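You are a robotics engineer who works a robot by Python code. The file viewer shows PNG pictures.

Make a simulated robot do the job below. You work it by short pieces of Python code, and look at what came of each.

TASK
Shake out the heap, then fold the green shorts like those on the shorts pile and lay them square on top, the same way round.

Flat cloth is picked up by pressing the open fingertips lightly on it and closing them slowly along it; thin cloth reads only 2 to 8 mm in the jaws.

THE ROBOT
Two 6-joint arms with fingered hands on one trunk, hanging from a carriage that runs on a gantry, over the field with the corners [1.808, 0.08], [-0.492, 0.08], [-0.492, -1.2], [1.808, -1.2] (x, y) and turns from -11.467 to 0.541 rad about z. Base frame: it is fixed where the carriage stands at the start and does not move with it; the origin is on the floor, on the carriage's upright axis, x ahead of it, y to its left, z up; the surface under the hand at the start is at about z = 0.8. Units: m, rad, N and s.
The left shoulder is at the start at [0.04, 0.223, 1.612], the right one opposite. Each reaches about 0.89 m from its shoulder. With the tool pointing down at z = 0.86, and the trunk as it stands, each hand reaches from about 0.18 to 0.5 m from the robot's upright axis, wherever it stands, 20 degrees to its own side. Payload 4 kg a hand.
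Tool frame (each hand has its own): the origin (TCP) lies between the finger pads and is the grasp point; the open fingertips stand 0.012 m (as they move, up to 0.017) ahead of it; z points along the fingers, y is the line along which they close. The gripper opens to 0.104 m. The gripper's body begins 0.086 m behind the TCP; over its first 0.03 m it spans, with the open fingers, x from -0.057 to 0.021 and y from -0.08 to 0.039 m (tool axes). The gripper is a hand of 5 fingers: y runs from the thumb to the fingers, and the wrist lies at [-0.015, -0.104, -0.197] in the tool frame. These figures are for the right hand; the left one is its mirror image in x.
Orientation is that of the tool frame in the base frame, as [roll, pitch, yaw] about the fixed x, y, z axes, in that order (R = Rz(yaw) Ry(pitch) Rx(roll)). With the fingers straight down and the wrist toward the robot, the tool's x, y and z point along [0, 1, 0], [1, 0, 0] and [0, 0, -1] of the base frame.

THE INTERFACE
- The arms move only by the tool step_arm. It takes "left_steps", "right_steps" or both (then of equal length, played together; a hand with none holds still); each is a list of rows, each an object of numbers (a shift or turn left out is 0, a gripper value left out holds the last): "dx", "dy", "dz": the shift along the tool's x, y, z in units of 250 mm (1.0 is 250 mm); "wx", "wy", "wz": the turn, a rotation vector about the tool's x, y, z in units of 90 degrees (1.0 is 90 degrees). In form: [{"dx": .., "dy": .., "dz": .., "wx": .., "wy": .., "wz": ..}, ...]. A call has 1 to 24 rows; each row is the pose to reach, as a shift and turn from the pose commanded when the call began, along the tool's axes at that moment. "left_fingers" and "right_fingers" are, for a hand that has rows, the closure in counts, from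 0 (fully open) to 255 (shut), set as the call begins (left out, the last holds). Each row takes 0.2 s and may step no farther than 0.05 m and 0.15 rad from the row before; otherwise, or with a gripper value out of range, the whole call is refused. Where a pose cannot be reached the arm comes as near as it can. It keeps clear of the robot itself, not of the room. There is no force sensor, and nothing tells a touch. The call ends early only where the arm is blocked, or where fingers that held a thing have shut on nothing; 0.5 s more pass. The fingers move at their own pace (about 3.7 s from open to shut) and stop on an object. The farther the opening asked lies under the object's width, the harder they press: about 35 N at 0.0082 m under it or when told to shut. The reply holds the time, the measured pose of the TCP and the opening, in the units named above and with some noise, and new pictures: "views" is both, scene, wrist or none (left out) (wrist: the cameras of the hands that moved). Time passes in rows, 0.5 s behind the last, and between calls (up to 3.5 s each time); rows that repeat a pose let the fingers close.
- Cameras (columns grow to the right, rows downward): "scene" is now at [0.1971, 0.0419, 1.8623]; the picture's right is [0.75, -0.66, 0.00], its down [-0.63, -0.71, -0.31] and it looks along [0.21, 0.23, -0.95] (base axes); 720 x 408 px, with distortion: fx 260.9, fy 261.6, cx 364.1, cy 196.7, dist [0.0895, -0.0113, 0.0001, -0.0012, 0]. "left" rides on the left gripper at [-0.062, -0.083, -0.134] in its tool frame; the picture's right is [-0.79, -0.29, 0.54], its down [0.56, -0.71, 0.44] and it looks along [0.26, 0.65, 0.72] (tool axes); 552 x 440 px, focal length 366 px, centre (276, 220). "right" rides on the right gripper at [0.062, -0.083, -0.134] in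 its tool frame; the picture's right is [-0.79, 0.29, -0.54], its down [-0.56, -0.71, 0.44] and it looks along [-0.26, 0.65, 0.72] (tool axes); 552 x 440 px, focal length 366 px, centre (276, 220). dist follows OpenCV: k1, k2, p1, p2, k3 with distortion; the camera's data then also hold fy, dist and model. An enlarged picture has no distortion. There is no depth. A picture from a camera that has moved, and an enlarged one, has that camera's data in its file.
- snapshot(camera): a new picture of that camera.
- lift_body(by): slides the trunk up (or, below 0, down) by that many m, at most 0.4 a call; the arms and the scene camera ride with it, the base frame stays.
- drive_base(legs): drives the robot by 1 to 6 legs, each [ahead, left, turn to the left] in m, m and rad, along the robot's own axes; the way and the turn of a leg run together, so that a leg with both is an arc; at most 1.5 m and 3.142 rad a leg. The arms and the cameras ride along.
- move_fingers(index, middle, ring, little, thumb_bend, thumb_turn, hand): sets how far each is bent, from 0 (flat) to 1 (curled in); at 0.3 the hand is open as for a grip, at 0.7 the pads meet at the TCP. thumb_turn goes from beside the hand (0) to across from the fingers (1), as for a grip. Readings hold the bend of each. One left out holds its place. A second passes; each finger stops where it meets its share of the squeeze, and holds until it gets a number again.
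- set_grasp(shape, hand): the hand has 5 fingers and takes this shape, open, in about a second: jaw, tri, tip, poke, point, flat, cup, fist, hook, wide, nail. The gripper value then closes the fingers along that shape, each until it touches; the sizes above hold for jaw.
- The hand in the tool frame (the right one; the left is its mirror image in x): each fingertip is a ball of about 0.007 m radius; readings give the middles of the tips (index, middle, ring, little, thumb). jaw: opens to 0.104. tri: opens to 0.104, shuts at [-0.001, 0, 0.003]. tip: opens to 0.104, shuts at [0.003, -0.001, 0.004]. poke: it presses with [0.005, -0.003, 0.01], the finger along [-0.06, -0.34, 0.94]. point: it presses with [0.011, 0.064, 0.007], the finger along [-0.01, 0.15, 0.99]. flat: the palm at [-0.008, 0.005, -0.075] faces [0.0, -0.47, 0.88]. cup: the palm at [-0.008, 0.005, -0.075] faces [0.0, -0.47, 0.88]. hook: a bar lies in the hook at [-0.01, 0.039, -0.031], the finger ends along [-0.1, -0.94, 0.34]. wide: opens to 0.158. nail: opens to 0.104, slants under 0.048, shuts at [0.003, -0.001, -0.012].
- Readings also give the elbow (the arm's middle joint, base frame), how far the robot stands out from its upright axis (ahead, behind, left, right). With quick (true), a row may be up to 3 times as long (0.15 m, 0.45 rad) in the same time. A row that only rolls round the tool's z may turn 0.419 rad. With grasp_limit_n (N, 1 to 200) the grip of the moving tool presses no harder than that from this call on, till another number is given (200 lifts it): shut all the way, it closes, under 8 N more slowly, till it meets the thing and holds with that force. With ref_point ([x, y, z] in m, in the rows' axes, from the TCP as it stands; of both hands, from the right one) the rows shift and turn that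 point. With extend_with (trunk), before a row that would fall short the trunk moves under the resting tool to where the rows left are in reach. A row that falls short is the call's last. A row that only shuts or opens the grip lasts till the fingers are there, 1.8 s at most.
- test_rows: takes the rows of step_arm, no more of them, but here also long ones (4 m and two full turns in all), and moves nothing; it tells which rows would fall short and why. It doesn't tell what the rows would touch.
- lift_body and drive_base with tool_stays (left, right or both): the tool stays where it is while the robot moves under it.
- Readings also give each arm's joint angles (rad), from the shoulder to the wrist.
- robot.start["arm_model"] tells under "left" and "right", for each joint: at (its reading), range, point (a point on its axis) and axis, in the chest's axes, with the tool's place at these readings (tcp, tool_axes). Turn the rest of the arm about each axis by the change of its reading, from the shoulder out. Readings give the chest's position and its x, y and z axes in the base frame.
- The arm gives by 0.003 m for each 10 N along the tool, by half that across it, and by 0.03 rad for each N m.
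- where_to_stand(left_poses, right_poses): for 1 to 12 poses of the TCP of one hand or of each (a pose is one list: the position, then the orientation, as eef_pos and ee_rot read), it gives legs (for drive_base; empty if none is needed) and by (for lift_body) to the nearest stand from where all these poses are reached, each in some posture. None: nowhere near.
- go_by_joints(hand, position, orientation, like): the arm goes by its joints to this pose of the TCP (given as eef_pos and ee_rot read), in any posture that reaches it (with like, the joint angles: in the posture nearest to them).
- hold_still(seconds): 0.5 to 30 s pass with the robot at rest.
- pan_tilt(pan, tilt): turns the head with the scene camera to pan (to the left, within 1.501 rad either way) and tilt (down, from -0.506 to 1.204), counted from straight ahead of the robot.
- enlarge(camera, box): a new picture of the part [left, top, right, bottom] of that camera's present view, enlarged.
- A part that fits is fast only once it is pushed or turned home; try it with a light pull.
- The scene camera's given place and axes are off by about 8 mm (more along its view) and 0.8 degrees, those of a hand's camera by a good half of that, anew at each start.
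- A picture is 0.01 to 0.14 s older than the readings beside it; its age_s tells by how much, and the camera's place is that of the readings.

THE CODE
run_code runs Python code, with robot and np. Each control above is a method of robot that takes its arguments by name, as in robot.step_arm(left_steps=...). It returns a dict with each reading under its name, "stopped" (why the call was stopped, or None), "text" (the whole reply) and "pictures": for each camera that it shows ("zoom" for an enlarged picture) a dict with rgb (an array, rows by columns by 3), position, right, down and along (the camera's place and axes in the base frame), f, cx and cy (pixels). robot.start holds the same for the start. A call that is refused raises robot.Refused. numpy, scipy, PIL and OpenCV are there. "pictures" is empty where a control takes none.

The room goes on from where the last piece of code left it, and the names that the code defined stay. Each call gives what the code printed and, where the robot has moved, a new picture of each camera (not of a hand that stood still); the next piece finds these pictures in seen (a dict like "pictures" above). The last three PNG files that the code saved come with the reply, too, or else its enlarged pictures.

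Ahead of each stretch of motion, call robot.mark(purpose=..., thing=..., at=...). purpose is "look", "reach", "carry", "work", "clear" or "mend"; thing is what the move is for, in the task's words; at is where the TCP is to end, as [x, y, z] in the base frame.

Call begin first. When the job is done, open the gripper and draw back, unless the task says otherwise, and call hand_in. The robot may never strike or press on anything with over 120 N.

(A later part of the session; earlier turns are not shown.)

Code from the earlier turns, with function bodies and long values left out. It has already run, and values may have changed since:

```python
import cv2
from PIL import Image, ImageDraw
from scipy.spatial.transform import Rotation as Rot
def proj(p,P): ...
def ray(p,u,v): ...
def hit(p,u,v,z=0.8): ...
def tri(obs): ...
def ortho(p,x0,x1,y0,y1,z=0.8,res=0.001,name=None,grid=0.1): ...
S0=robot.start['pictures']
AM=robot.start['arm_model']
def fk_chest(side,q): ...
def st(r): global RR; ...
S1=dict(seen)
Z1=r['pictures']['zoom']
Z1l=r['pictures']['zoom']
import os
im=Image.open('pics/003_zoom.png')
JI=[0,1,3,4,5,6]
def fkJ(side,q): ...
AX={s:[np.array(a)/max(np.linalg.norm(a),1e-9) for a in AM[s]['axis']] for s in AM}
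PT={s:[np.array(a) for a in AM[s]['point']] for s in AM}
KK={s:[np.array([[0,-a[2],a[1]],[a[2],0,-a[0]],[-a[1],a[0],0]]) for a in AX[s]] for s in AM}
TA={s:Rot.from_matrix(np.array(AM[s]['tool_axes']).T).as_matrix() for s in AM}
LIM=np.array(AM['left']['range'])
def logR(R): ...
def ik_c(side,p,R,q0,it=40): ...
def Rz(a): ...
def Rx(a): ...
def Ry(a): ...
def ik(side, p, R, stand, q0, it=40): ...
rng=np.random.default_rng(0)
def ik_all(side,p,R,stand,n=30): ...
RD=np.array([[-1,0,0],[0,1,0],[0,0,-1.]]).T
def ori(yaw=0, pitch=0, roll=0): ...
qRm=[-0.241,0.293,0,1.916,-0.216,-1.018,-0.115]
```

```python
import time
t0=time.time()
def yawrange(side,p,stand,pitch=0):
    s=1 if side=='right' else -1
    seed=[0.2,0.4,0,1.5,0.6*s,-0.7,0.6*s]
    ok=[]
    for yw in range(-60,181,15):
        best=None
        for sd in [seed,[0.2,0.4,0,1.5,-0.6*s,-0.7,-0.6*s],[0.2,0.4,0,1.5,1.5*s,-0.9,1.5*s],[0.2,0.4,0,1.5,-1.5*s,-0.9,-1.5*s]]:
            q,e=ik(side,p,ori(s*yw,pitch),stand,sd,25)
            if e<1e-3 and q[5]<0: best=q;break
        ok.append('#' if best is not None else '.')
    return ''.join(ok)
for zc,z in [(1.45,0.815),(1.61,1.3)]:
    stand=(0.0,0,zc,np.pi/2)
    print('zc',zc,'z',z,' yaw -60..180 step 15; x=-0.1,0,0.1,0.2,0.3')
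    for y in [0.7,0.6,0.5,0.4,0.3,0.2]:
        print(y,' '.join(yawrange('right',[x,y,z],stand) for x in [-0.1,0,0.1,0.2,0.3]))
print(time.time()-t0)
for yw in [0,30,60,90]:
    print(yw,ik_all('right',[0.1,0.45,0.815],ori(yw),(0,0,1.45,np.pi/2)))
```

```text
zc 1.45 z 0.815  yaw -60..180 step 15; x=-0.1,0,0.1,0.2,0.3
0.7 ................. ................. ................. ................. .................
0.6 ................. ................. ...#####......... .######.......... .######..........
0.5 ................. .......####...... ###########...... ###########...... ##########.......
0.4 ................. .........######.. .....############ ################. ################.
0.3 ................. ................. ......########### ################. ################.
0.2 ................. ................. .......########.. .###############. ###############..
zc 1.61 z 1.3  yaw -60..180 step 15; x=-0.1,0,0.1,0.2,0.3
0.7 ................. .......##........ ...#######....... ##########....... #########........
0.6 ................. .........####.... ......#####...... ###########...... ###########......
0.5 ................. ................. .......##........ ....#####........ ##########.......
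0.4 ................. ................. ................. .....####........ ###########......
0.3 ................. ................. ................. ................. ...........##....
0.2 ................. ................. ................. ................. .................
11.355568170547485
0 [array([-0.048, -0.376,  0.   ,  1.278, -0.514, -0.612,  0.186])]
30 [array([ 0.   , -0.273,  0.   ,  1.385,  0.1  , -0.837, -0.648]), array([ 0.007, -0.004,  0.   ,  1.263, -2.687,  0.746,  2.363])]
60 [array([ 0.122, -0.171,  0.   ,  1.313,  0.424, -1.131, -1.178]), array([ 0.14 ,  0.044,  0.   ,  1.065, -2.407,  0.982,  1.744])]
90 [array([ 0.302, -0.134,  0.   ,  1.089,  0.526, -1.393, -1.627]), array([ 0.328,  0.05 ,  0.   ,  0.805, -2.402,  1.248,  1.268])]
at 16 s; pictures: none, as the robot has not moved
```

```python
def stand_of(r):
    c=r['chest position'];ax=np.array(r['chest axes'])
    return (c[0],c[1],c[2],np.arctan2(ax[0][1],ax[0][0]))
def pose_of(r,side):
    return np.array(r[side+'_eef_pos']),Rot.from_euler('xyz',r[side+'_ee_rot']).as_matrix()
def fkw(side,q,stand):
    p,R,J,pts=fkJ(side,q);Rc=Rz(stand[3]);c=np.array(stand[:3])
    return Rc@p+c,Rc@R,pts@Rc.T+c
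SD=stand_of(RR);print(SD,RR['chest axes'])
Rb=Rz(SD[3]-np.pi/2)
pr=np.array([SD[0],SD[1],0])+Rb@np.array([0.26,0.36,1.09]);Rr=Rb@ori(0)
qr,e=ik('right',pr,Rr,SD,qRm);print(qr,e,pr)
q0=np.array(RR['right_joint angles'])
for s in np.linspace(0,1,9):
    p,R,pts=fkw('right',q0+(qr-q0)*s,SD);print(p,R[:,2],pts[-1])
```

```text
(0.3379, -0.348, 1.6125, np.float64(1.8605385799886693)) [[-0.2857, 0.9583, 0.0], [-0.9583, -0.2857, 0.0], [0.0, 0.0, 1.0]]
[-0.361 -0.047  0.     2.056 -0.029 -1.048 -0.025] 1.6772960110474212e-05 [0.484 0.071 1.09 ]
[0.216 0.262 1.013] [ 0.01   0.003 -1.   ] [0.249 0.198 1.167]
[0.251 0.302 1.027] [-0.015  0.312 -0.95 ] [0.279 0.19  1.151]
[0.27  0.318 1.058] [-0.104  0.554 -0.826] [0.31  0.177 1.145]
[0.275 0.304 1.087] [-0.249  0.661 -0.708] [0.341 0.159 1.145]
[0.279 0.268 1.1  ] [-0.39   0.627 -0.675] [0.373 0.136 1.15 ]
[0.296 0.219 1.094] [-0.448  0.491 -0.747] [0.406 0.108 1.16 ]
[0.336 0.167 1.08 ] [-0.376  0.314 -0.872] [0.443 0.078 1.178]
[0.402 0.118 1.074] [-0.202  0.141 -0.969] [0.481 0.044 1.205]
[0.484 0.071 1.09 ] [ 0.  0. -1.] [0.519 0.007 1.243]
at 16 s; pictures: none, as the robot has not moved
```

```python
def eul(R):return Rot.from_matrix(R).as_euler('xyz').tolist()
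def leg_to(r,x,y,h):
    s=stand_of(r);d=Rz(-s[3])[:2,:2]@np.array([x-s[0],y-s[1]]);th=(h-s[3]+np.pi)%(2*np.pi)-np.pi
    if abs(th)>1e-4:
        V=np.array([[np.sin(th),-(1-np.cos(th))],[1-np.cos(th),np.sin(th)]])/th;d=np.linalg.solve(V,d)
    return [float(d[0]),float(d[1]),float(th)]
robot.mark(purpose='reach',thing='the heap',at=[0.76,0.06,1.09])
r=robot.go_by_joints(hand='right',position=pr.tolist(),orientation=eul(Rr),like=qr.tolist());st(r)
r=robot.drive_base(legs=[leg_to(r,0.50,-0.30,np.pi/2)]);st(r)
```

```text
stopped None; time_s 20.1; left_eef_pos [-0.1127, -0.0539, 1.0913]; left_ee_rot [3.14, 0.0, -2.852]; left_grip_width 0.1037; right_eef_pos [0.4846, 0.071, 1.0902]; right_ee_rot [-3.142, 0.004, -2.852]; right_grip_width 0.1039; left_joint angles [-0.241, 0.293, 0.0, 1.915, 0.216, -1.016, 0.115]; right_joint angles [-0.363, -0.047, 0.0, 2.056, -0.031, -1.047, -0.026]; robot x, y, heading [0.338, -0.3499, 1.854]; chest position [0.3379, -0.348, 1.6129]; head pan, tilt [0.0, 1.199]; 
stopped None; time_s 21.8; left_eef_pos [0.1486, 0.1088, 1.0912]; left_ee_rot [3.142, 0.0, -3.136]; left_grip_width 0.1037; right_eef_pos [0.7566, 0.0614, 1.0901]; right_ee_rot [3.141, 0.003, -3.135]; right_grip_width 0.1039; left_joint angles [-0.241, 0.293, 0.0, 1.915, 0.216, -1.016, 0.115]; right_joint angles [-0.361, -0.049, 0.0, 2.056, -0.031, -1.047, -0.028]; robot x, y, heading [0.4978, -0.3037, 1.574]; chest position [0.4985, -0.3, 1.6128]; head pan, tilt [0.0, 1.199];
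at 22 s; pictures: scene, right, left
```

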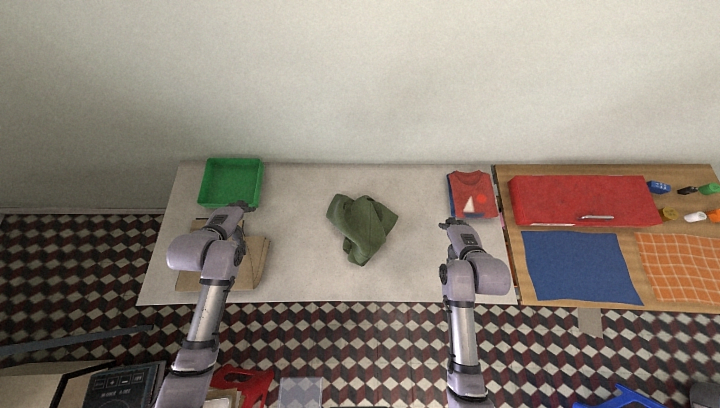

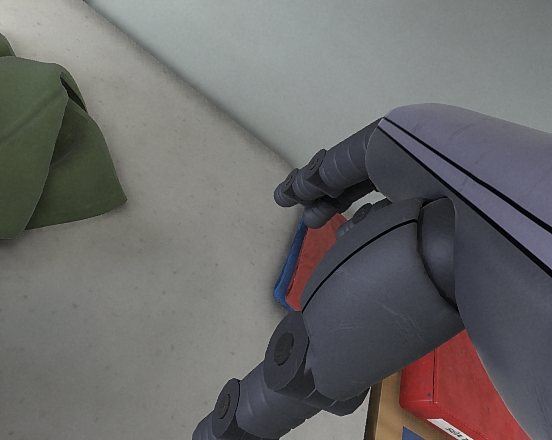

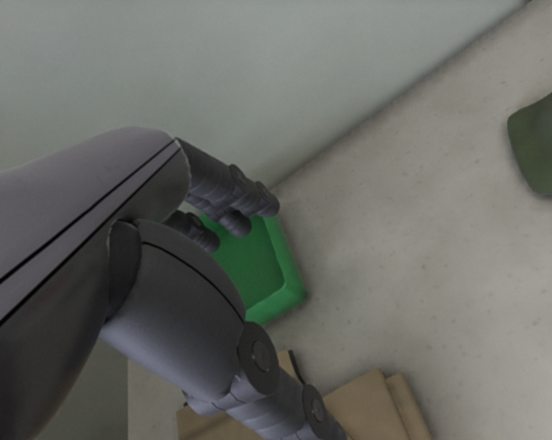

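```python
S2=dict(seen);R2=RR
def zoom(cam,box,name=None,gain=1.4,scale=2,n=1):
    ims=[]
    for k in range(n):
        Z=robot.enlarge(camera=cam,box=[int(b) for b in box])['pictures']['zoom'];ims.append(Z['rgb'].astype(float))
    Z=dict(Z);Z['rgb']=np.mean(ims,0).astype(np.uint8)
    if name:
        I=Image.fromarray(np.clip(np.mean(ims,0)*gain,0,255).astype(np.uint8));I.resize((int(I.size[0]*scale),int(I.size[1]*scale)),Image.LANCZOS).save(name)
    return Z
Z2=zoom('scene',[305,190,425,272],'z.png',gain=1.8,scale=2.4,n=3)
Z2r=zoom('right',[0,20,150,250],'z2.png',gain=2,scale=2)
print(Z2['rgb'].shape)
```

```text
(411, 720, 3)
at 22 s; pictures: z.png, z2.png
```

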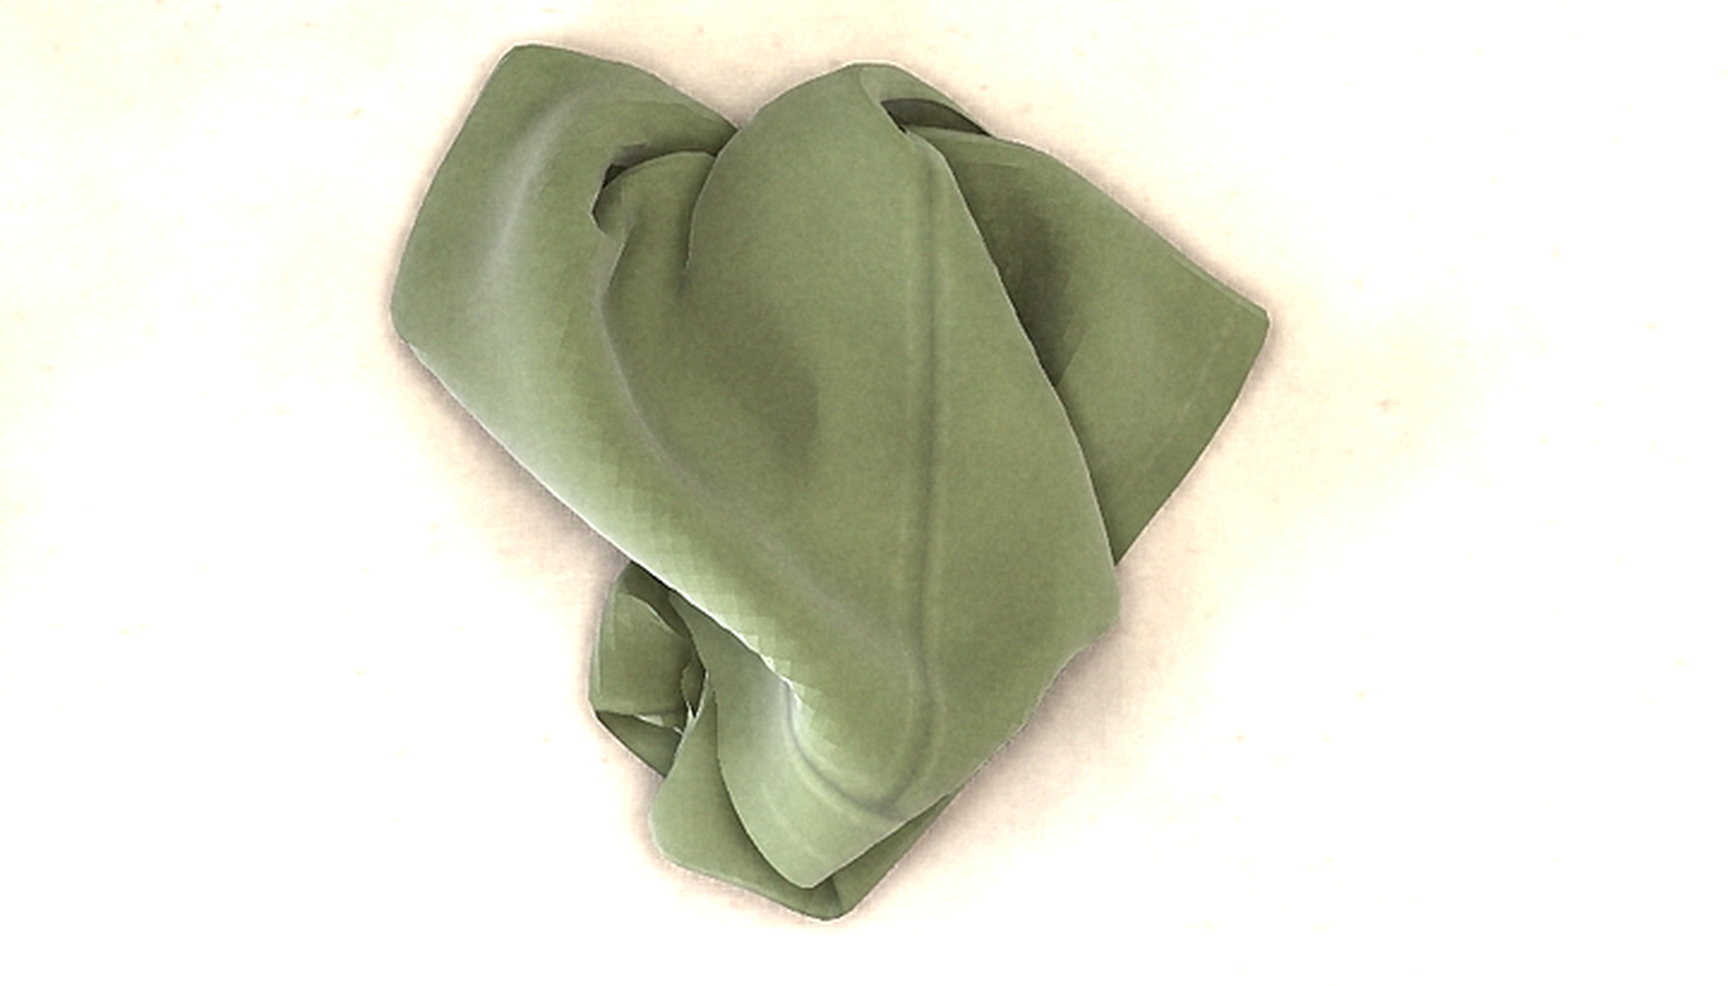

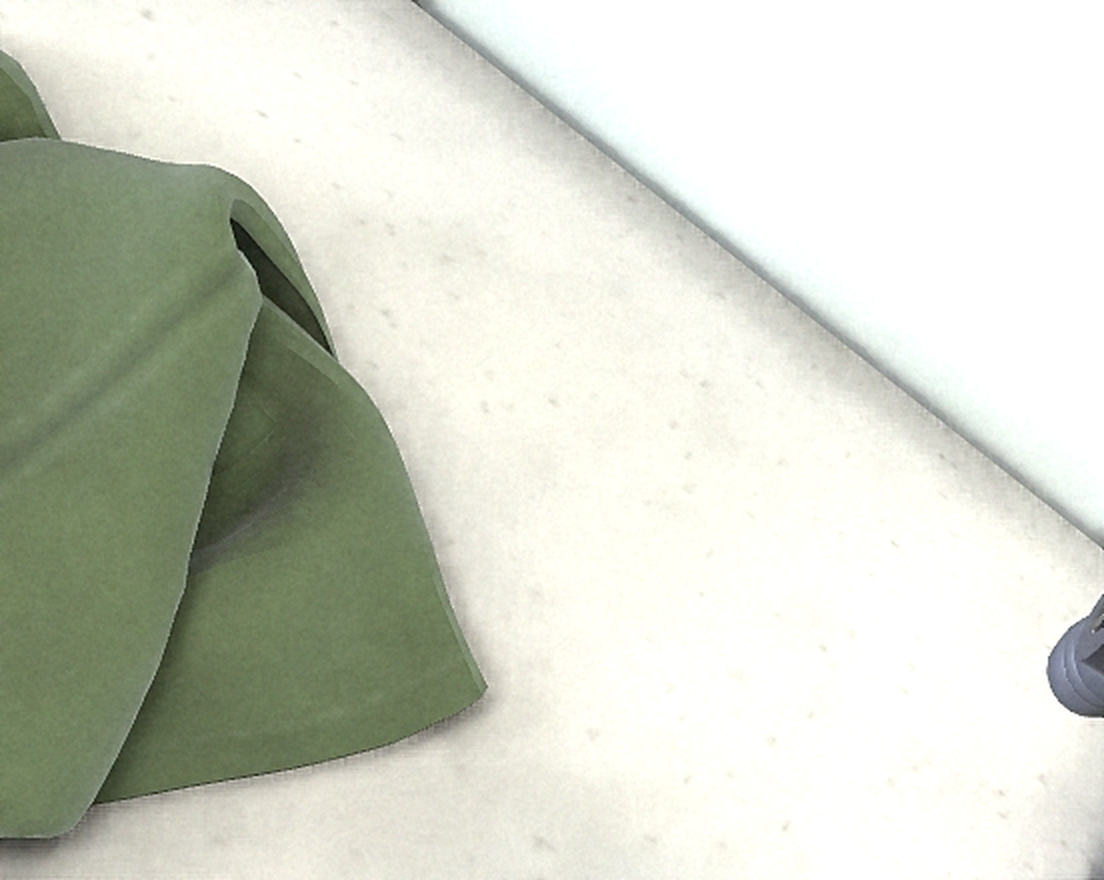

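```python
import json
def loadpic(n):
    j=json.load(open('pics/%s.json'%n));p={k:(np.array(v) if isinstance(v,list) else v) for k,v in j.items()}
    p['rgb']=np.array(Image.open('pics/%s.png'%n).convert('RGB'));return p
print(json.load(open('pics/003_zoom.json')))
Z0p,Z0h,Z0s=[loadpic(n) for n in ['002_zoom','003_zoom','004_zoom']]
Z2s=zoom('scene',[410,155,530,235],n=2)
Z2t=zoom('scene',[170,150,300,235],n=2)
Z2f=zoom('scene',[230,230,400,320],n=2)
Z2g=zoom('scene',[380,215,520,310],'z.png',n=2,gain=1.3)
def hp(im,s=6):
    g=im.astype(np.float32).mean(2);return cv2.GaussianBlur(g,(0,0),1.2)-cv2.GaussianBlur(g,(0,0),s)
ims=[np.clip(128+hp(ortho(p,0.3,0.8,-0.05,0.45,res=0.001))*14,0,255).astype(np.uint8) for p in [Z0h,Z2,S2['right'],S0['left']]]
Image.fromarray(np.vstack([np.hstack(ims[:2]),np.hstack(ims[2:])])).save('o.png')
```

```text
{'position': [0.1971, 0.0419, 1.8623], 'right': [0.7489, -0.6627, 0.0], 'down': [-0.6294, -0.7113, -0.3131], 'along': [0.2075, 0.2345, -0.9497], 'f': 1080.6, 'cx': 253.8, 'cy': 192.0, 'age_s': 0.014}
at 22 s; pictures: z.png, o.png
```

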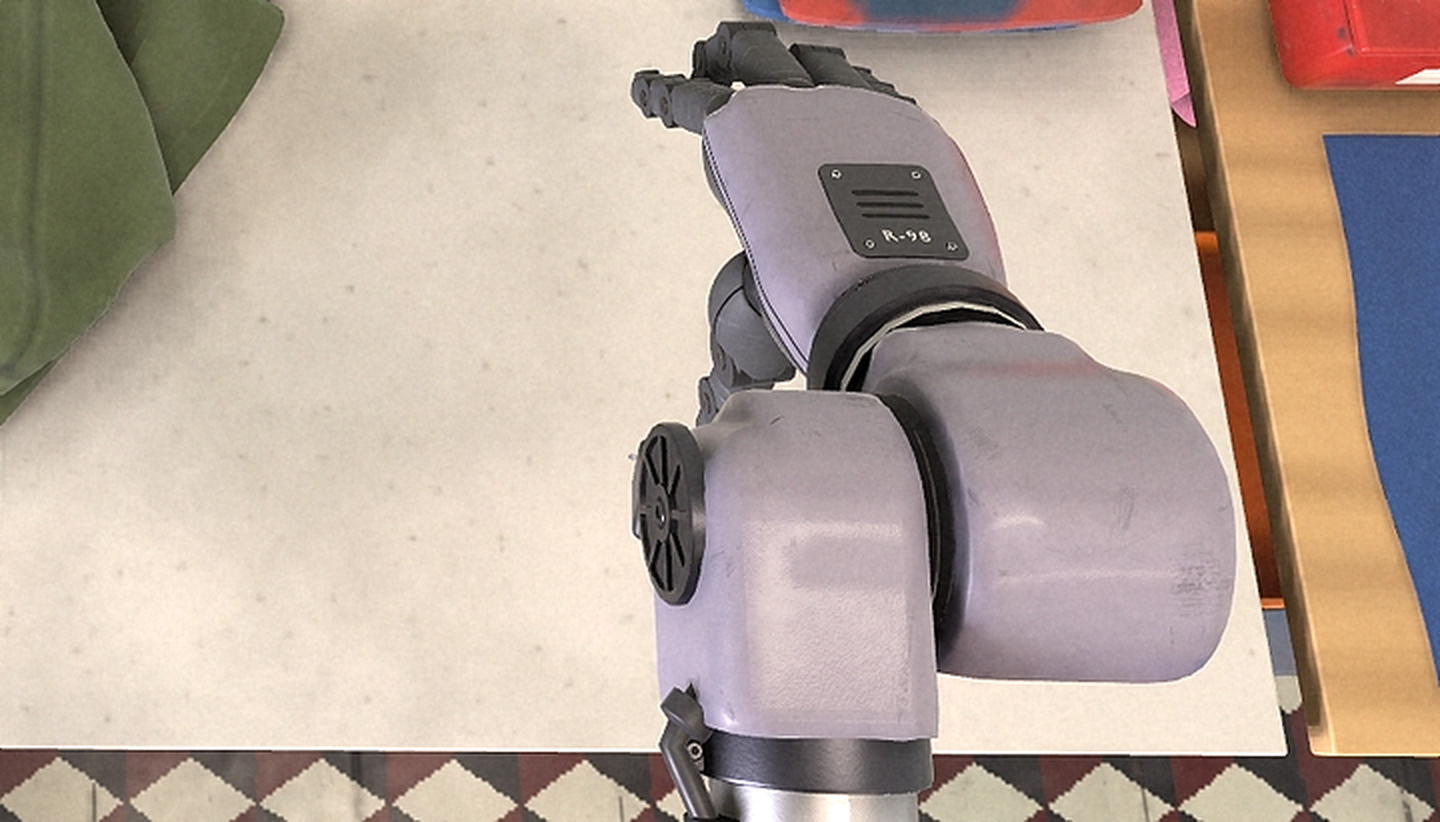

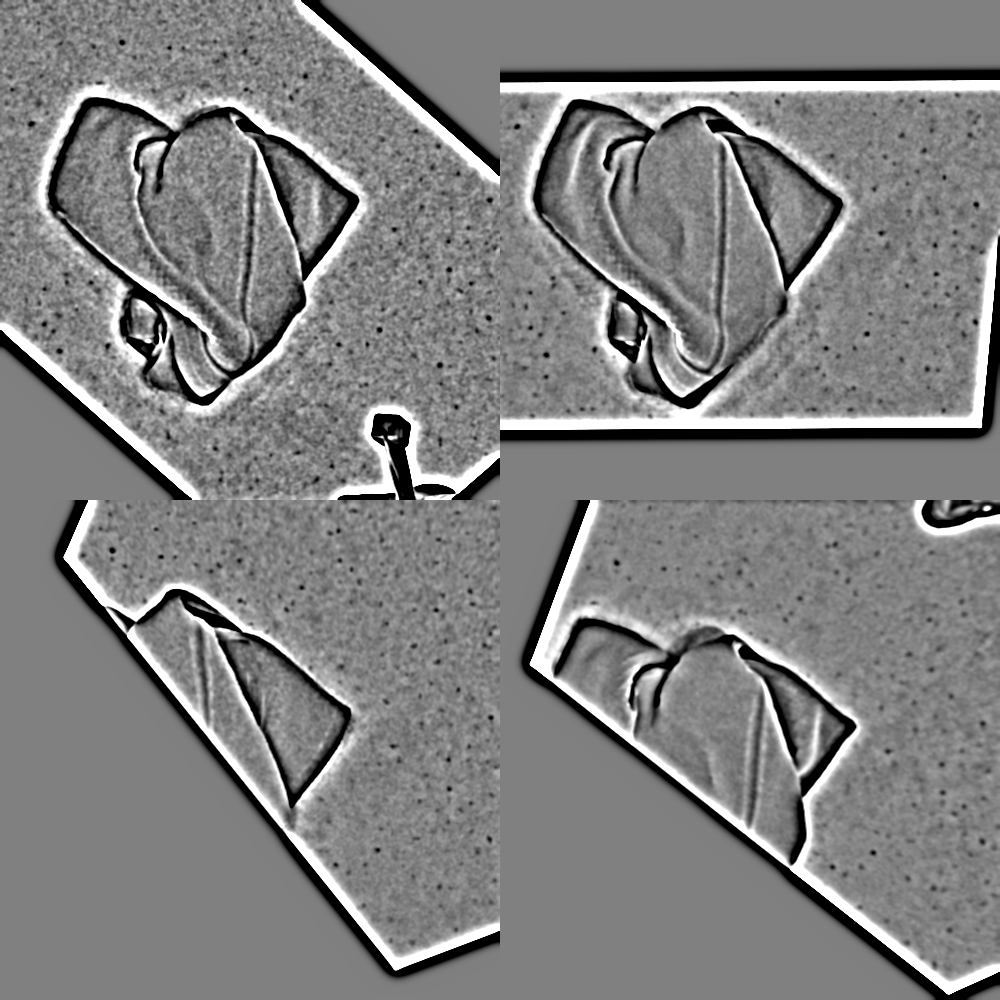

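```python
from scipy.optimize import least_squares
VIEWS=[('scene',p) for p in [Z0p,Z0h,Z0s,Z1,Z2,Z2s,Z2t,Z2f,Z2g]]+[('left',S0['left']),('left',S1['left']),('left',S2['left']),('right',S0['right']),('right',S1['right']),('right',S2['right'])]
CAL={'scene':np.zeros(6),'left':np.zeros(6),'right':np.zeros(6)};ZT=0.8
def cal(cam,p,c=None):
    c=CAL[cam] if c is None else c
    M=np.array([p['right'],p['down'],p['along']]).T
    q=dict(p);q['position']=p['position']+M@c[:3];M2=M@cv2.Rodrigues(np.array(c[3:6]))[0]
    q['right'],q['down'],q['along']=M2.T;return q
X0,X1,Y0,Y1=-0.27,1.06,-0.07,0.46
def tabimg(cam,p):
    im=ortho(cal(cam,p),X0,X1,Y0,Y1,z=ZT,res=0.001).astype(np.float32)
    b=cv2.GaussianBlur(im,(0,0),2);g=b.mean(2)
    sat=(b.max(2)-b.min(2))/(g+1)
    h=hp(im)/(g+1)
    m=(sat<0.22)&(g>70)&(b[...,0]>=b[...,2]-2)&(np.abs(hp(im,3)/(g+1))<0.08)
    m=cv2.erode(m.astype(np.uint8),np.ones((21,21)))>0
    return np.where(m,np.clip(h,-0.05,0.02),0).astype(np.float32),m
def matches(views,S=35,P=40,thr=0.42):
    T=[tabimg(*v) for v in views];out=[]
    for i in range(len(views)):
      for j in range(i+1,len(views)):
        ov=T[i][1]&T[j][1]
        if ov.sum()<5000:continue
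        A=np.pad(T[i][0],S+P);B=np.pad(T[j][0],S+P);O=np.pad(ov,S+P)
        for v in range(20,ov.shape[0],45):
          for u in range(20,ov.shape[1],45):
            U,V=u+S+P,v+S+P
            if O[V-P:V+P,U-P:U+P].mean()<0.65:continue
            c=cv2.matchTemplate(B[V-P-S:V+P+S,U-P-S:U+P+S],A[V-P:V+P,U-P:U+P],cv2.TM_CCOEFF_NORMED)
            _,mx,_,(a,b)=cv2.minMaxLoc(c)
            if mx<thr or a in(0,2*S) or b in (0,2*S):continue
            da=0.5*(c[b,a-1]-c[b,a+1])/(c[b,a-1]-2*mx+c[b,a+1]);db=0.5*(c[b-1,a]-c[b+1,a])/(c[b-1,a]-2*mx+c[b+1,a])
            P1=np.array([X0+u*.001,Y1-v*.001,ZT]);P2=P1+[(a+da-S)*.001,-(b+db-S)*.001,0]
            out.append((i,j,proj(cal(*views[i]),P1),proj(cal(*views[j]),P2),mx))
    return out
def hitv(p,uv,z):
    d=p['along']+((uv[:,0]-p['cx'])/p['f'])[:,None]*p['right']+((uv[:,1]-p['cy'])/p['f'])[:,None]*p['down']
    return p['position']+d*((z-p['position'][2])/d[:,2])[:,None]
def ba(views,M):
    global ZT
    G={}
    for i,j,a,b,m in M:G.setdefault((i,j),[]).append(np.r_[a,b])
    G={k:np.array(v) for k,v in G.items()}
    def res(x):
        C={'scene':x[:6],'left':x[6:12],'right':x[12:18]};z=x[18]
        V=[cal(c,p,C[c]) for c,p in views]
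        r=[((hitv(V[i],g[:,:2],z)-hitv(V[j],g[:,2:],z))[:,:2]/0.0012).ravel() for (i,j),g in G.items()]
        pri=np.r_[x[:6]/np.array([.006,.006,.01,.01,.01,.01]),x[6:18]/np.tile([.003,.003,.004,.006,.006,.006],2),(z-0.8)/0.01]
        return np.concatenate(r+[pri])
    s=least_squares(res,np.r_[CAL['scene'],CAL['left'],CAL['right'],ZT],loss='soft_l1')
    x=s.x;CAL.update(scene=x[:6],left=x[6:12],right=x[12:18]);ZT=x[18]
    cov=np.linalg.inv(s.jac.T@s.jac)
    print({k:len(v) for k,v in G.items()});print('med',np.median(np.abs(s.fun[:-19]))*1.2,'mm ZT',ZT,'+-',cov[18,18]**.5)
    for k in CAL:print(k,CAL[k]*1000)
for S in [35,8]:
    M=matches(VIEWS,S=S,thr=0.42 if S>10 else 0.35);print(len(M));ba(VIEWS,M)
```

```text
614
{(0, 1): 6, (0, 3): 12, (0, 4): 11, (0, 6): 15, (0, 7): 28, (0, 11): 19, (0, 13): 7, (1, 3): 2, (1, 4): 24, (1, 5): 5, (1, 6): 5, (1, 7): 8, (1, 8): 21, (1, 9): 30, (1, 11): 19, (1, 12): 9, (1, 13): 8, (1, 14): 19, (2, 4): 1, (2, 5): 10, (2, 8): 1, (2, 9): 17, (2, 12): 3, (2, 14): 8, (3, 4): 5, (3, 6): 8, (3, 7): 12, (3, 11): 14, (3, 13): 2, (4, 5): 6, (4, 6): 1, (4, 7): 11, (4, 8): 14, (4, 9): 16, (4, 11): 7, (4, 12): 2, (4, 13): 1, (4, 14): 16, (5, 8): 2, (5, 9): 18, (5, 14): 17, (6, 10): 1, (6, 11): 19, (6, 13): 13, (7, 8): 6, (7, 11): 5, (8, 9): 16, (8, 12): 14, (8, 14): 14, (9, 11): 1, (9, 12): 20, (9, 14): 41, (11, 13): 16, (11, 14): 1, (12, 14): 7}
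med 0.1746950464851932 mm ZT 0.7902029685880734 +- 0.002226355052676399
scene [  2.546   5.66  -11.966 -12.018   8.815  -4.498]
left [  6.601   0.816   2.766  -1.091 -13.106  -5.938]
right [ -1.072   4.991  10.898  -6.262  -8.955 -10.877]
733
{(0, 1): 9, (0, 3): 20, (0, 4): 15, (0, 6): 14, (0, 7): 31, (0, 11): 24, (0, 13): 8, (1, 3): 2, (1, 4): 30, (1, 5): 5, (1, 6): 8, (1, 7): 8, (1, 8): 20, (1, 9): 38, (1, 11): 20, (1, 12): 17, (1, 13): 8, (1, 14): 28, (2, 4): 3, (2, 5): 14, (2, 8): 1, (2, 9): 20, (2, 12): 5, (2, 14): 14, (3, 4): 7, (3, 6): 8, (3, 7): 15, (3, 10): 2, (3, 11): 16, (3, 13): 2, (4, 5): 9, (4, 6): 1, (4, 7): 12, (4, 8): 14, (4, 9): 20, (4, 11): 7, (4, 12): 4, (4, 13): 1, (4, 14): 19, (5, 9): 18, (5, 14): 17, (6, 10): 5, (6, 11): 24, (6, 13): 18, (7, 8): 5, (7, 11): 4, (7, 12): 1, (8, 9): 14, (8, 12): 16, (8, 14): 13, (9, 11): 1, (9, 12): 20, (9, 14): 48, (11, 13): 20, (11, 14): 1, (12, 14): 9}
med 0.15917387322102183 mm ZT 0.7901341717958118 +- 0.0020668477224001437
scene [  2.365   5.544 -11.759 -12.154   8.96   -4.394]
left [  6.564   1.044   3.068  -0.723 -12.722  -6.044]
right [ -1.193   4.818  11.235  -6.629  -9.038 -11.046]
at 22 s; pictures: none, as the robot has not moved
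```

```python
def tips(r,side):
    p,R=pose_of(r,side);return p+np.array(r[side+'_fingertips'])@R.T
def overlay(cam,pic,pts,rad=0.007,scale=2,gain=1.5,color=(255,0,0),raw=False,I=None):
    c=pic if raw else cal(cam,pic)
    if I is None:
        I=Image.fromarray(np.clip(pic['rgb']*gain,0,255).astype(np.uint8));I=I.resize((int(I.size[0]*scale),int(I.size[1]*scale)),Image.LANCZOS)
    D=ImageDraw.Draw(I)
    for P in np.atleast_2d(pts):
        u,v=proj(c,P)*scale;rr=rad*c['f']/((P-c['position'])@c['along'])*scale
        if np.isfinite(u):D.ellipse([u-rr,v-rr,u+rr,v+rr],outline=color)
    return I
Zr=zoom('right',[250,140,370,240]);Zl=zoom('left',[170,160,300,270]);Zs=zoom('scene',[435,208,475,240]);Zs2=zoom('scene',[225,195,265,227])
out=Image.new('RGB',(1440,880))
for k,(c,p,s) in enumerate([('right',Zr,'right'),('left',Zl,'left'),('scene',Zs,'right'),('scene',Zs2,'left')]):
    I=overlay(c,p,tips(R2,s),scale=1);I=overlay(c,p,tips(R2,s),scale=1,raw=True,color=(0,0,255),I=I)
    out.paste(I,(720*(k%2),440*(k//2)))
out.save('z.png')
```

```text
at 22 s; pictures: z.png
```

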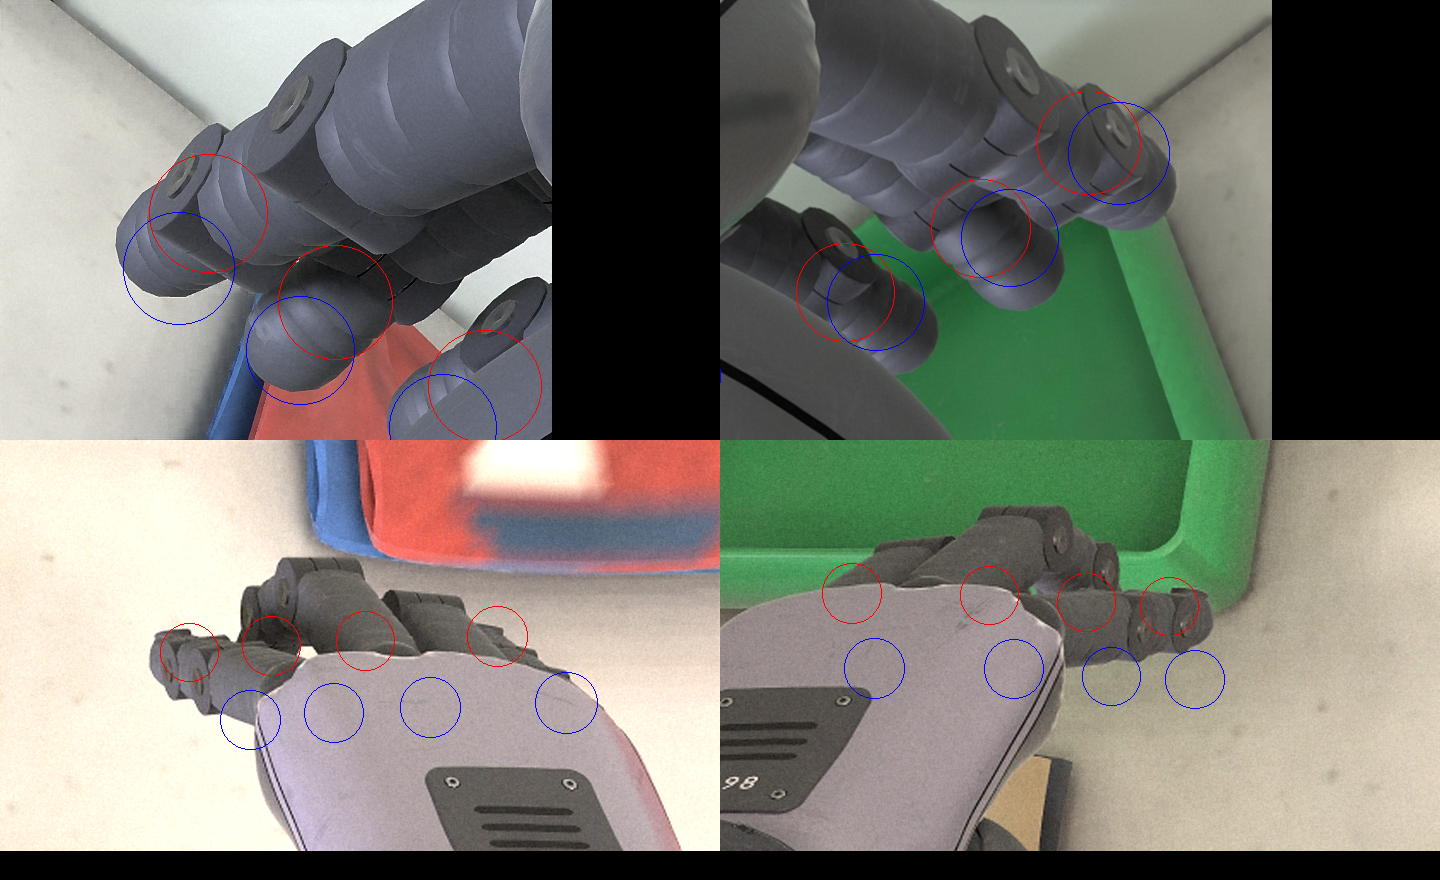

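```python
TR=tips(R2,'right');TL=tips(R2,'left')
FIX=[('right',Zr,TR[0],(166,248)),('right',Zr,TR[1],(300,340)),('left',Zl,TL[0],(408,182)),('left',Zl,TL[1],(294,262)),('left',Zl,TL[2],(170,327))]
def ba2(views,M):
    global ZT
    G={}
    for i,j,a,b,m in M:G.setdefault((i,j),[]).append(np.r_[a,b])
    G={k:np.array(v) for k,v in G.items()}
    def res(x):
        C={'scene':x[:6],'left':x[6:12],'right':x[12:18]};z=x[18]
        V=[cal(c,p,C[c]) for c,p in views]
        r=[((hitv(V[i],g[:,:2],z)-hitv(V[j],g[:,2:],z))[:,:2]/0.0012).ravel() for (i,j),g in G.items()]
        r+=[(proj(cal(c,p,C[c]),P)-uv)/8 for c,p,P,uv in FIX]
        pri=np.r_[x[:6]/np.array([.006,.006,.014,.01,.01,.01]),x[6:18]/np.tile([.003,.003,.006,.006,.006,.006],2),(z-0.8)/0.01]
        return np.concatenate(r+[pri])
    s=least_squares(res,np.r_[CAL['scene'],CAL['left'],CAL['right'],ZT],loss='soft_l1')
    x=s.x;CAL.update(scene=x[:6],left=x[6:12],right=x[12:18]);ZT=x[18]
    print('med',np.median(np.abs(s.fun[:-29]))*1.2,'mm ZT',ZT,s.fun[-29:-19]*8)
    for k in CAL:print(k,CAL[k]*1000)
ba2(VIEWS,M)
cZ1=cal('scene',Z1);cZ1l=cal('left',Z1l)
for nm,a,b in [('waist L',(536,98),(478,235)),('waist R',(879,198),(882,76)),('fold L',(338,572),(578,800)),('dark L',(337,546),(556,771)),('band seam L',(510,168),(492,298))]:
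    print(nm,tri([(cZ1,a[0]/2,a[1]/2),(cZ1l,b[0]/2,b[1]/2)]))
c0=cal('scene',Z0h);c2=cal('scene',Z2)
for nm,a,b in [('waist tip',(1188,1030),(810,885)),('seam junction',(1215,875),(895,810)),('hem corner',(1075,92),(1268,318)),('fold r',(1215,500),(1117,620)),('crotch',(640,185),(915,135)),('left corner',(60,460),(520,46)),('left corner2',(210,848),(400,335)),('low corner',(985,1118),(655,840)),('low2',(810,1050),(595,712))]:
    print(nm,tri([(c0,180+a[0]/4,70+a[1]/4),(c2,b[0]/2.4,b[1]/2.4)]))
ortho(cal('scene',S2['scene']),-0.35,1.2,-0.15,0.55,z=ZT,res=0.0012,name='o.png')
```

```text
med 0.17561856218241412 mm ZT 0.7977453500631434 [  1.393  -4.518  -6.848 -10.76   -7.602  -8.741  -0.586  -6.717  -8.779  -9.037]
scene [  3.153   2.873 -18.689 -12.222   8.552  -3.779]
left [  2.538  -2.927  -2.607  -1.355 -12.756  -5.617]
right [  3.777   1.283   5.865  -7.75  -10.434 -10.566]
waist L (array([-0.181,  0.204,  0.824]), [array([0.3, 0.2]), array([-0.5,  0. ])])
waist R (array([0.011, 0.204, 0.821]), [array([-0.2, -0.3]), array([0.4, 0.1])])
fold L (array([-0.178, -0.059,  0.819]), [array([0.2, 0.5]), array([-0.6, -0.4])])
dark L (array([-0.191, -0.046,  0.802]), [array([0.2, 0.3]), array([-0.4, -0.2])])
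band seam L (array([-0.178,  0.162,  0.827]), [array([0.1, 0.1]), array([-0.3,  0. ])])
waist tip (array([0.495, 0.028, 0.824]), [array([-0.6, -1.7]), array([-0.9,  2.1])])
seam junction (array([0.523, 0.051, 0.84 ]), [array([-0.5, -1.3]), array([-0.6,  1.6])])
hem corner (array([0.655, 0.226, 0.812]), [array([-0.1, -0.5]), array([-0.2,  0.5])])
fold r (array([0.599, 0.119, 0.818]), [array([0.2, 0.6]), array([ 0.3, -0.8])])
crotch (array([0.529, 0.269, 0.875]), [array([-0.5, -1.6]), array([-0.7,  1.8])])
left corner (array([0.387, 0.33 , 0.799]), [array([-0.4, -1.1]), array([-0.5,  1.2])])
left corner2 (array([0.348, 0.225, 0.789]), [array([0.4, 1.1]), array([ 0.5, -1.3])])
low corner (array([0.445, 0.045, 0.813]), [array([-0.2, -0.5]), array([-0.2,  0.6])])
low2 (array([0.423, 0.086, 0.815]), [array([-0.3, -0.9]), array([-0.4,  1. ])])
at 22 s; pictures: o.png
```

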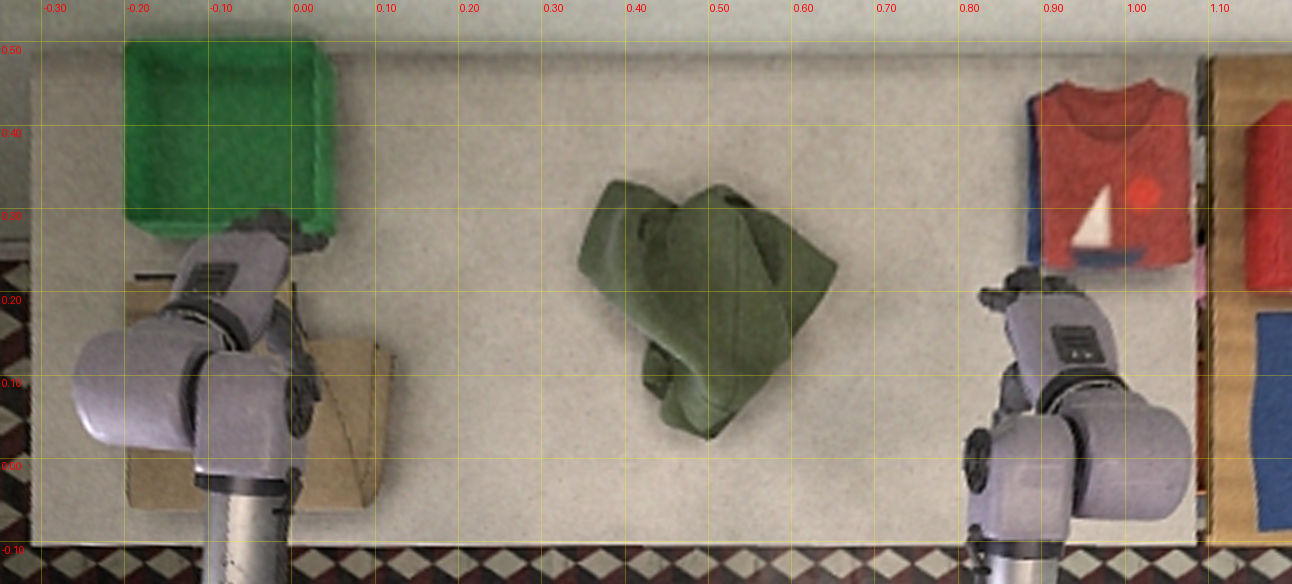

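```python
import matplotlib
matplotlib.use('Agg')
import matplotlib.pyplot as plt
def sweep(pics,x0,x1,y0,y1,zs,res=0.001,w=7):
    sc=[]
    for z in zs:
        I=[]
        for p in pics:
            g=ortho(p,x0,x1,y0,y1,z=z,res=res).astype(np.float32).mean(2)+5
            g=np.log(g);h=cv2.GaussianBlur(g,(0,0),1.0)-cv2.GaussianBlur(g,(0,0),5)
            I.append(np.clip(h,-0.03,0.03))
        s=0;n=0
        for i in range(len(I)):
            for j in range(i+1,len(I)):
                B=lambda a:cv2.GaussianBlur(a,(0,0),w)
                s=s+B(I[i]*I[j])/np.sqrt(B(I[i]**2)*B(I[j]**2)+1e-12);n+=1
        sc.append(s/n)
    sc=np.array(sc);return np.array(zs)[sc.argmax(0)],sc.max(0)
H,Q=sweep([c0,c2],0.32,0.68,0.0,0.36,np.arange(0.79,0.92,0.002))
fig,a=plt.subplots(1,2,figsize=(16,8));ex=[0.32,0.68,0,0.36]
a[0].imshow(np.clip(ortho(c2,0.32,0.68,0,0.36,z=0.84,res=0.0005)*1.6/255,0,1),extent=ex);a[0].grid(alpha=.3)
m=a[1].imshow(np.where(Q>0.25,H,np.nan),extent=ex,cmap='turbo');plt.colorbar(m);a[1].grid(alpha=.3);plt.tight_layout();plt.savefig('o.png',dpi=90);plt.close()
```

```text
Traceback (most recent call last):
  File "code19", line 2, in <module>
    import matplotlib
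ModuleNotFoundError: No module named 'matplotlib'
at 22 s; pictures: none, as the robot has not moved
```

```python
def sweep(pics,x0,x1,y0,y1,zs,res=0.001,w=7):
    sc=[]
    for z in zs:
        I=[]
        for p in pics:
            g=ortho(p,x0,x1,y0,y1,z=z,res=res).astype(np.float32).mean(2)+5
            g=np.log(g);h=cv2.GaussianBlur(g,(0,0),1.0)-cv2.GaussianBlur(g,(0,0),5)
            I.append(np.clip(h,-0.03,0.03))
        s=0;n=0
        for i in range(len(I)):
            for j in range(i+1,len(I)):
                B=lambda a:cv2.GaussianBlur(a,(0,0),w)
                s=s+B(I[i]*I[j])/np.sqrt(B(I[i]**2)*B(I[j]**2)+1e-12);n+=1
        sc.append(s/n)
    sc=np.array(sc);return np.array(zs)[sc.argmax(0)],sc.max(0)
def oview(p,x0,x1,y0,y1,z,name,res=0.0005,gain=1.6,grid=0.05):
    q=dict(p);q['rgb']=np.clip(p['rgb']*gain,0,255).astype(np.uint8);ortho(q,x0,x1,y0,y1,z=z,res=res,name=name,grid=grid)
def hview(pics,x0,x1,y0,y1,zs,name,step=20):
    H,Q=sweep(pics,x0,x1,y0,y1,zs)
    oview(pics[0],x0,x1,y0,y1,np.median(H),name,res=0.0004)
    base=np.array(Image.open(name)).astype(float)
    X,Y=np.meshgrid(np.arange(x0,x1,0.001),np.arange(y1,y0,-0.001))
    uv=np.nan_to_num(proj(pics[0],np.stack([X,Y,H],-1))).astype(np.float32)
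    col=cv2.applyColorMap(np.clip((H-zs[0])/(zs[-1]-zs[0])*255,0,255).astype(np.uint8),cv2.COLORMAP_TURBO)[...,::-1].copy();col[Q<0.25]=128
    I=Image.fromarray(col).resize((base.shape[1],base.shape[0]));D=ImageDraw.Draw(I)
    for v in range(10,H.shape[0],step):
        for u in range(10,H.shape[1],step):
            if Q[v,u]>0.25:D.text((u*2.5-8,v*2.5-5),'%d'%round(H[v,u]*1000),fill=(0,0,0))
    Image.fromarray(np.hstack([base.astype(np.uint8),np.array(I)])).save(name);return H,Q
H,Q=hview([c2,c0],0.32,0.68,0.0,0.36,np.arange(0.79,0.92,0.002),'o.png')
```

```text
at 22 s; pictures: o.png
```

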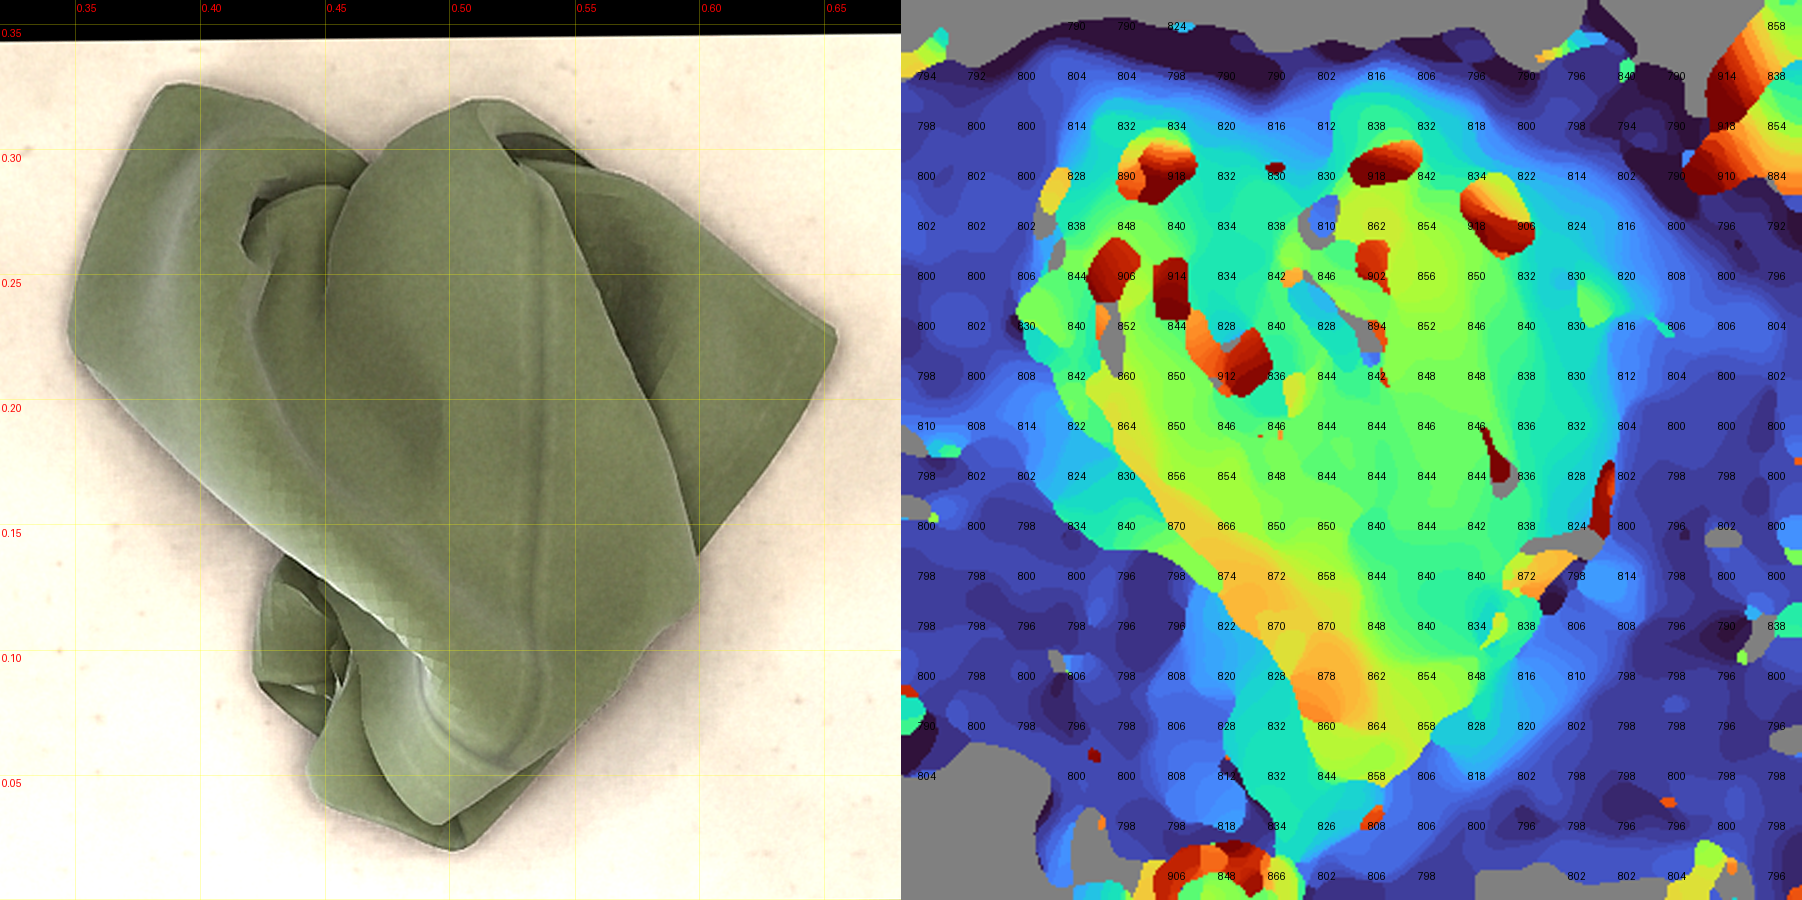

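```python
from scipy.spatial.transform import Slerp
CMD={}
def sync(r,sides=('left','right')):
    global RR;RR=r
    for s in sides:CMD[s]=pose_of(r,s)
def ang(Ra,Rb):return np.linalg.norm(Rot.from_matrix(Ra.T@Rb).as_rotvec())
def interp(a,b,s):
    return a[0]+(b[0]-a[0])*s, a[1]@Rot.from_rotvec(Rot.from_matrix(a[1].T@b[1]).as_rotvec()*s).as_matrix()
def path(wps,step=0.04,rstep=0.13,start=None):
    # wps: list of dict side->(p,R) (optional 'n'); returns dict side->list of poses
    sides=sorted({s for w in wps for s in w if s in('left','right')})
    cur={s:(start or CMD)[s] for s in sides};out={s:[] for s in sides}
    for w in wps:
        tg={s:((np.array(w[s][0],float),w[s][1] if w[s][1] is not None else cur[s][1]) if s in w else cur[s]) for s in sides}
        n=w.get('n') or max(1,max(int(np.ceil(max(np.linalg.norm(tg[s][0]-cur[s][0])/w.get('step',step),ang(cur[s][1],tg[s][1])/rstep)-1e-6)) for s in sides))
        for k in range(1,n+1):
            for s in sides:out[s].append(interp(cur[s],tg[s],k/n))
        cur=tg
    return out
def rows_of(side,poses,base=None):
    p0,R0=base or CMD[side];rows=[]
    for p,R in poses:
        d=R0.T@(p-p0)/0.25;w=Rot.from_matrix(R0.T@R).as_rotvec()/(np.pi/2)
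        rows.append(dict(zip(['dx','dy','dz','wx','wy','wz'],[round(float(v),5) for v in np.r_[d,w]])))
    return rows
def check(P,stand=None,q0=None,verbose=False):
    stand=stand or stand_of(RR);res={};ok=True
    for s,poses in P.items():
        q=np.array((q0 or {}).get(s,RR[s+'_joint angles']));bad=[];mj=0;mm=9
        for k,(p,R) in enumerate(poses):
            qn,e=ik(s,p,R,stand,q);mj=max(mj,np.abs(qn-q).max());q=qn
            mm=min(mm,np.minimum(q-LIM[:,0],LIM[:,1]-q)[JI].min())
            if e>1.5e-3:bad.append((k,round(e,3)))
            if verbose:print(s,k,p,q,round(e,4))
        print(s,len(poses),'rows; bad',bad[:8],'maxjump %.2f margin %.2f'%(mj,mm),'end',q);res[s]=q;ok&=not bad
    return res
def short(r):
    print('t',r['time_s'],'stopped',r['stopped'],'| L',r['left_eef_pos'],r['left_grip_width'],'| R',r['right_eef_pos'],r['right_grip_width'],'| chest',r['chest position'])
def run(P,lf=None,rf=None,**kw):
    global RR
    n=len(next(iter(P.values())));nc=int(np.ceil(n/24));edges=np.linspace(0,n,nc+1).round().astype(int)
    for a,b in zip(edges[:-1],edges[1:]):
        args={s+'_steps':rows_of(s,P[s][a:b]) for s in P}
        if lf is not None:args['left_fingers']=int(lf)
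        if rf is not None:args['right_fingers']=int(rf)
        r=robot.step_arm(**args,**kw);RR=r;short(r)
        if r['stopped']:
            sync(r);print(r['text'][:600]);return r
        for s in P:
            CMD[s]=P[s][b-1];m=pose_of(r,s)
            if np.linalg.norm(m[0]-CMD[s][0])>0.004 or ang(m[1],CMD[s][1])>0.03:print('  off',s,m[0]-CMD[s][0],round(ang(m[1],CMD[s][1]),3))
    return r
def test(P):
    r=robot.test_rows(**{s+'_steps':rows_of(s,P[s][:24]) for s in P});print(r['text'][:700])
sync(RR)
G=np.array([0.503,0.070,0.850])
for bx in [0.5,0.55,0.6]:
  for yw in [-45,-60]:
    print(bx,yw);sd=(bx,-0.30,1.6128,np.pi/2)
    st0={'left':(CMD['left'][0]+[bx-0.4985,0,0],CMD['left'][1])}
    P=path([{'left':(G+[0,0,0.09],ori(yw))},{'left':(G,None)},{'left':(G+[-0.02,0.05,0.2],ori(yw,15))},{'left':([0.46,0.2,1.40],ori(yw,60))}],start=st0)
    check(P,sd)
```

```text
0.5 -45
left 28 rows; bad [(8, np.float64(0.004)), (9, np.float64(0.032)), (10, np.float64(0.002)), (18, np.float64(0.005)), (19, np.float64(0.003))] maxjump 0.26 margin 0.00 end [-0.009 -0.253  0.     2.3    0.954 -1.06  -0.839]
0.5 -60
left 28 rows; bad [] maxjump 0.27 margin 0.00 end [ 0.112  0.007  0.     2.173  1.311 -1.095 -0.824]
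0.55 -45
left 27 rows; bad [] maxjump 0.22 margin 0.06 end [-0.019  0.035  0.     2.309  1.102 -0.896 -0.72 ]
0.55 -60
left 27 rows; bad [] maxjump 0.23 margin 0.10 end [ 0.102  0.262  0.     2.159  1.523 -0.949 -0.825]
0.6 -45
left 26 rows; bad [] maxjump 0.20 margin 0.17 end [-0.045  0.338  0.     2.293  1.29  -0.689 -0.67 ]
0.6 -60
left 27 rows; bad [] maxjump 0.22 margin 0.21 end [ 0.088  0.516  0.     2.113  1.793 -0.815 -0.918]
at 22 s; pictures: none, as the robot has not moved
```

```python
G=np.array([0.500,0.070,0.848]);RG=ori(-62)
P=path([{'left':(G+[-0.01,0,0.10],RG)},{'left':(G,None),'step':0.025}])
check(P);test(P)
```

```text
left 15 rows; bad [] maxjump 0.21 margin 0.02 end [ 0.216 -0.29   0.     0.64   0.505 -0.594 -1.454]
left hand would fall short: row 7, 8, 9, 10, 11, 12, 13, 14, 15 (row 7: the arm would meet the robot's body; short by 0.028 m and 0.087 rad; another posture of the arm reaches the last pose; with extend_with the robot looks for a place from which the rows are in reach)
left fingertips at the last pose, as now bent (base frame): [[0.556, 0.088, 0.845], [0.547, 0.107, 0.844], [0.537, 0.125, 0.848], [0.523, 0.144, 0.866], [0.448, 0.042, 0.846]]
at 22 s; pictures: scene
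```

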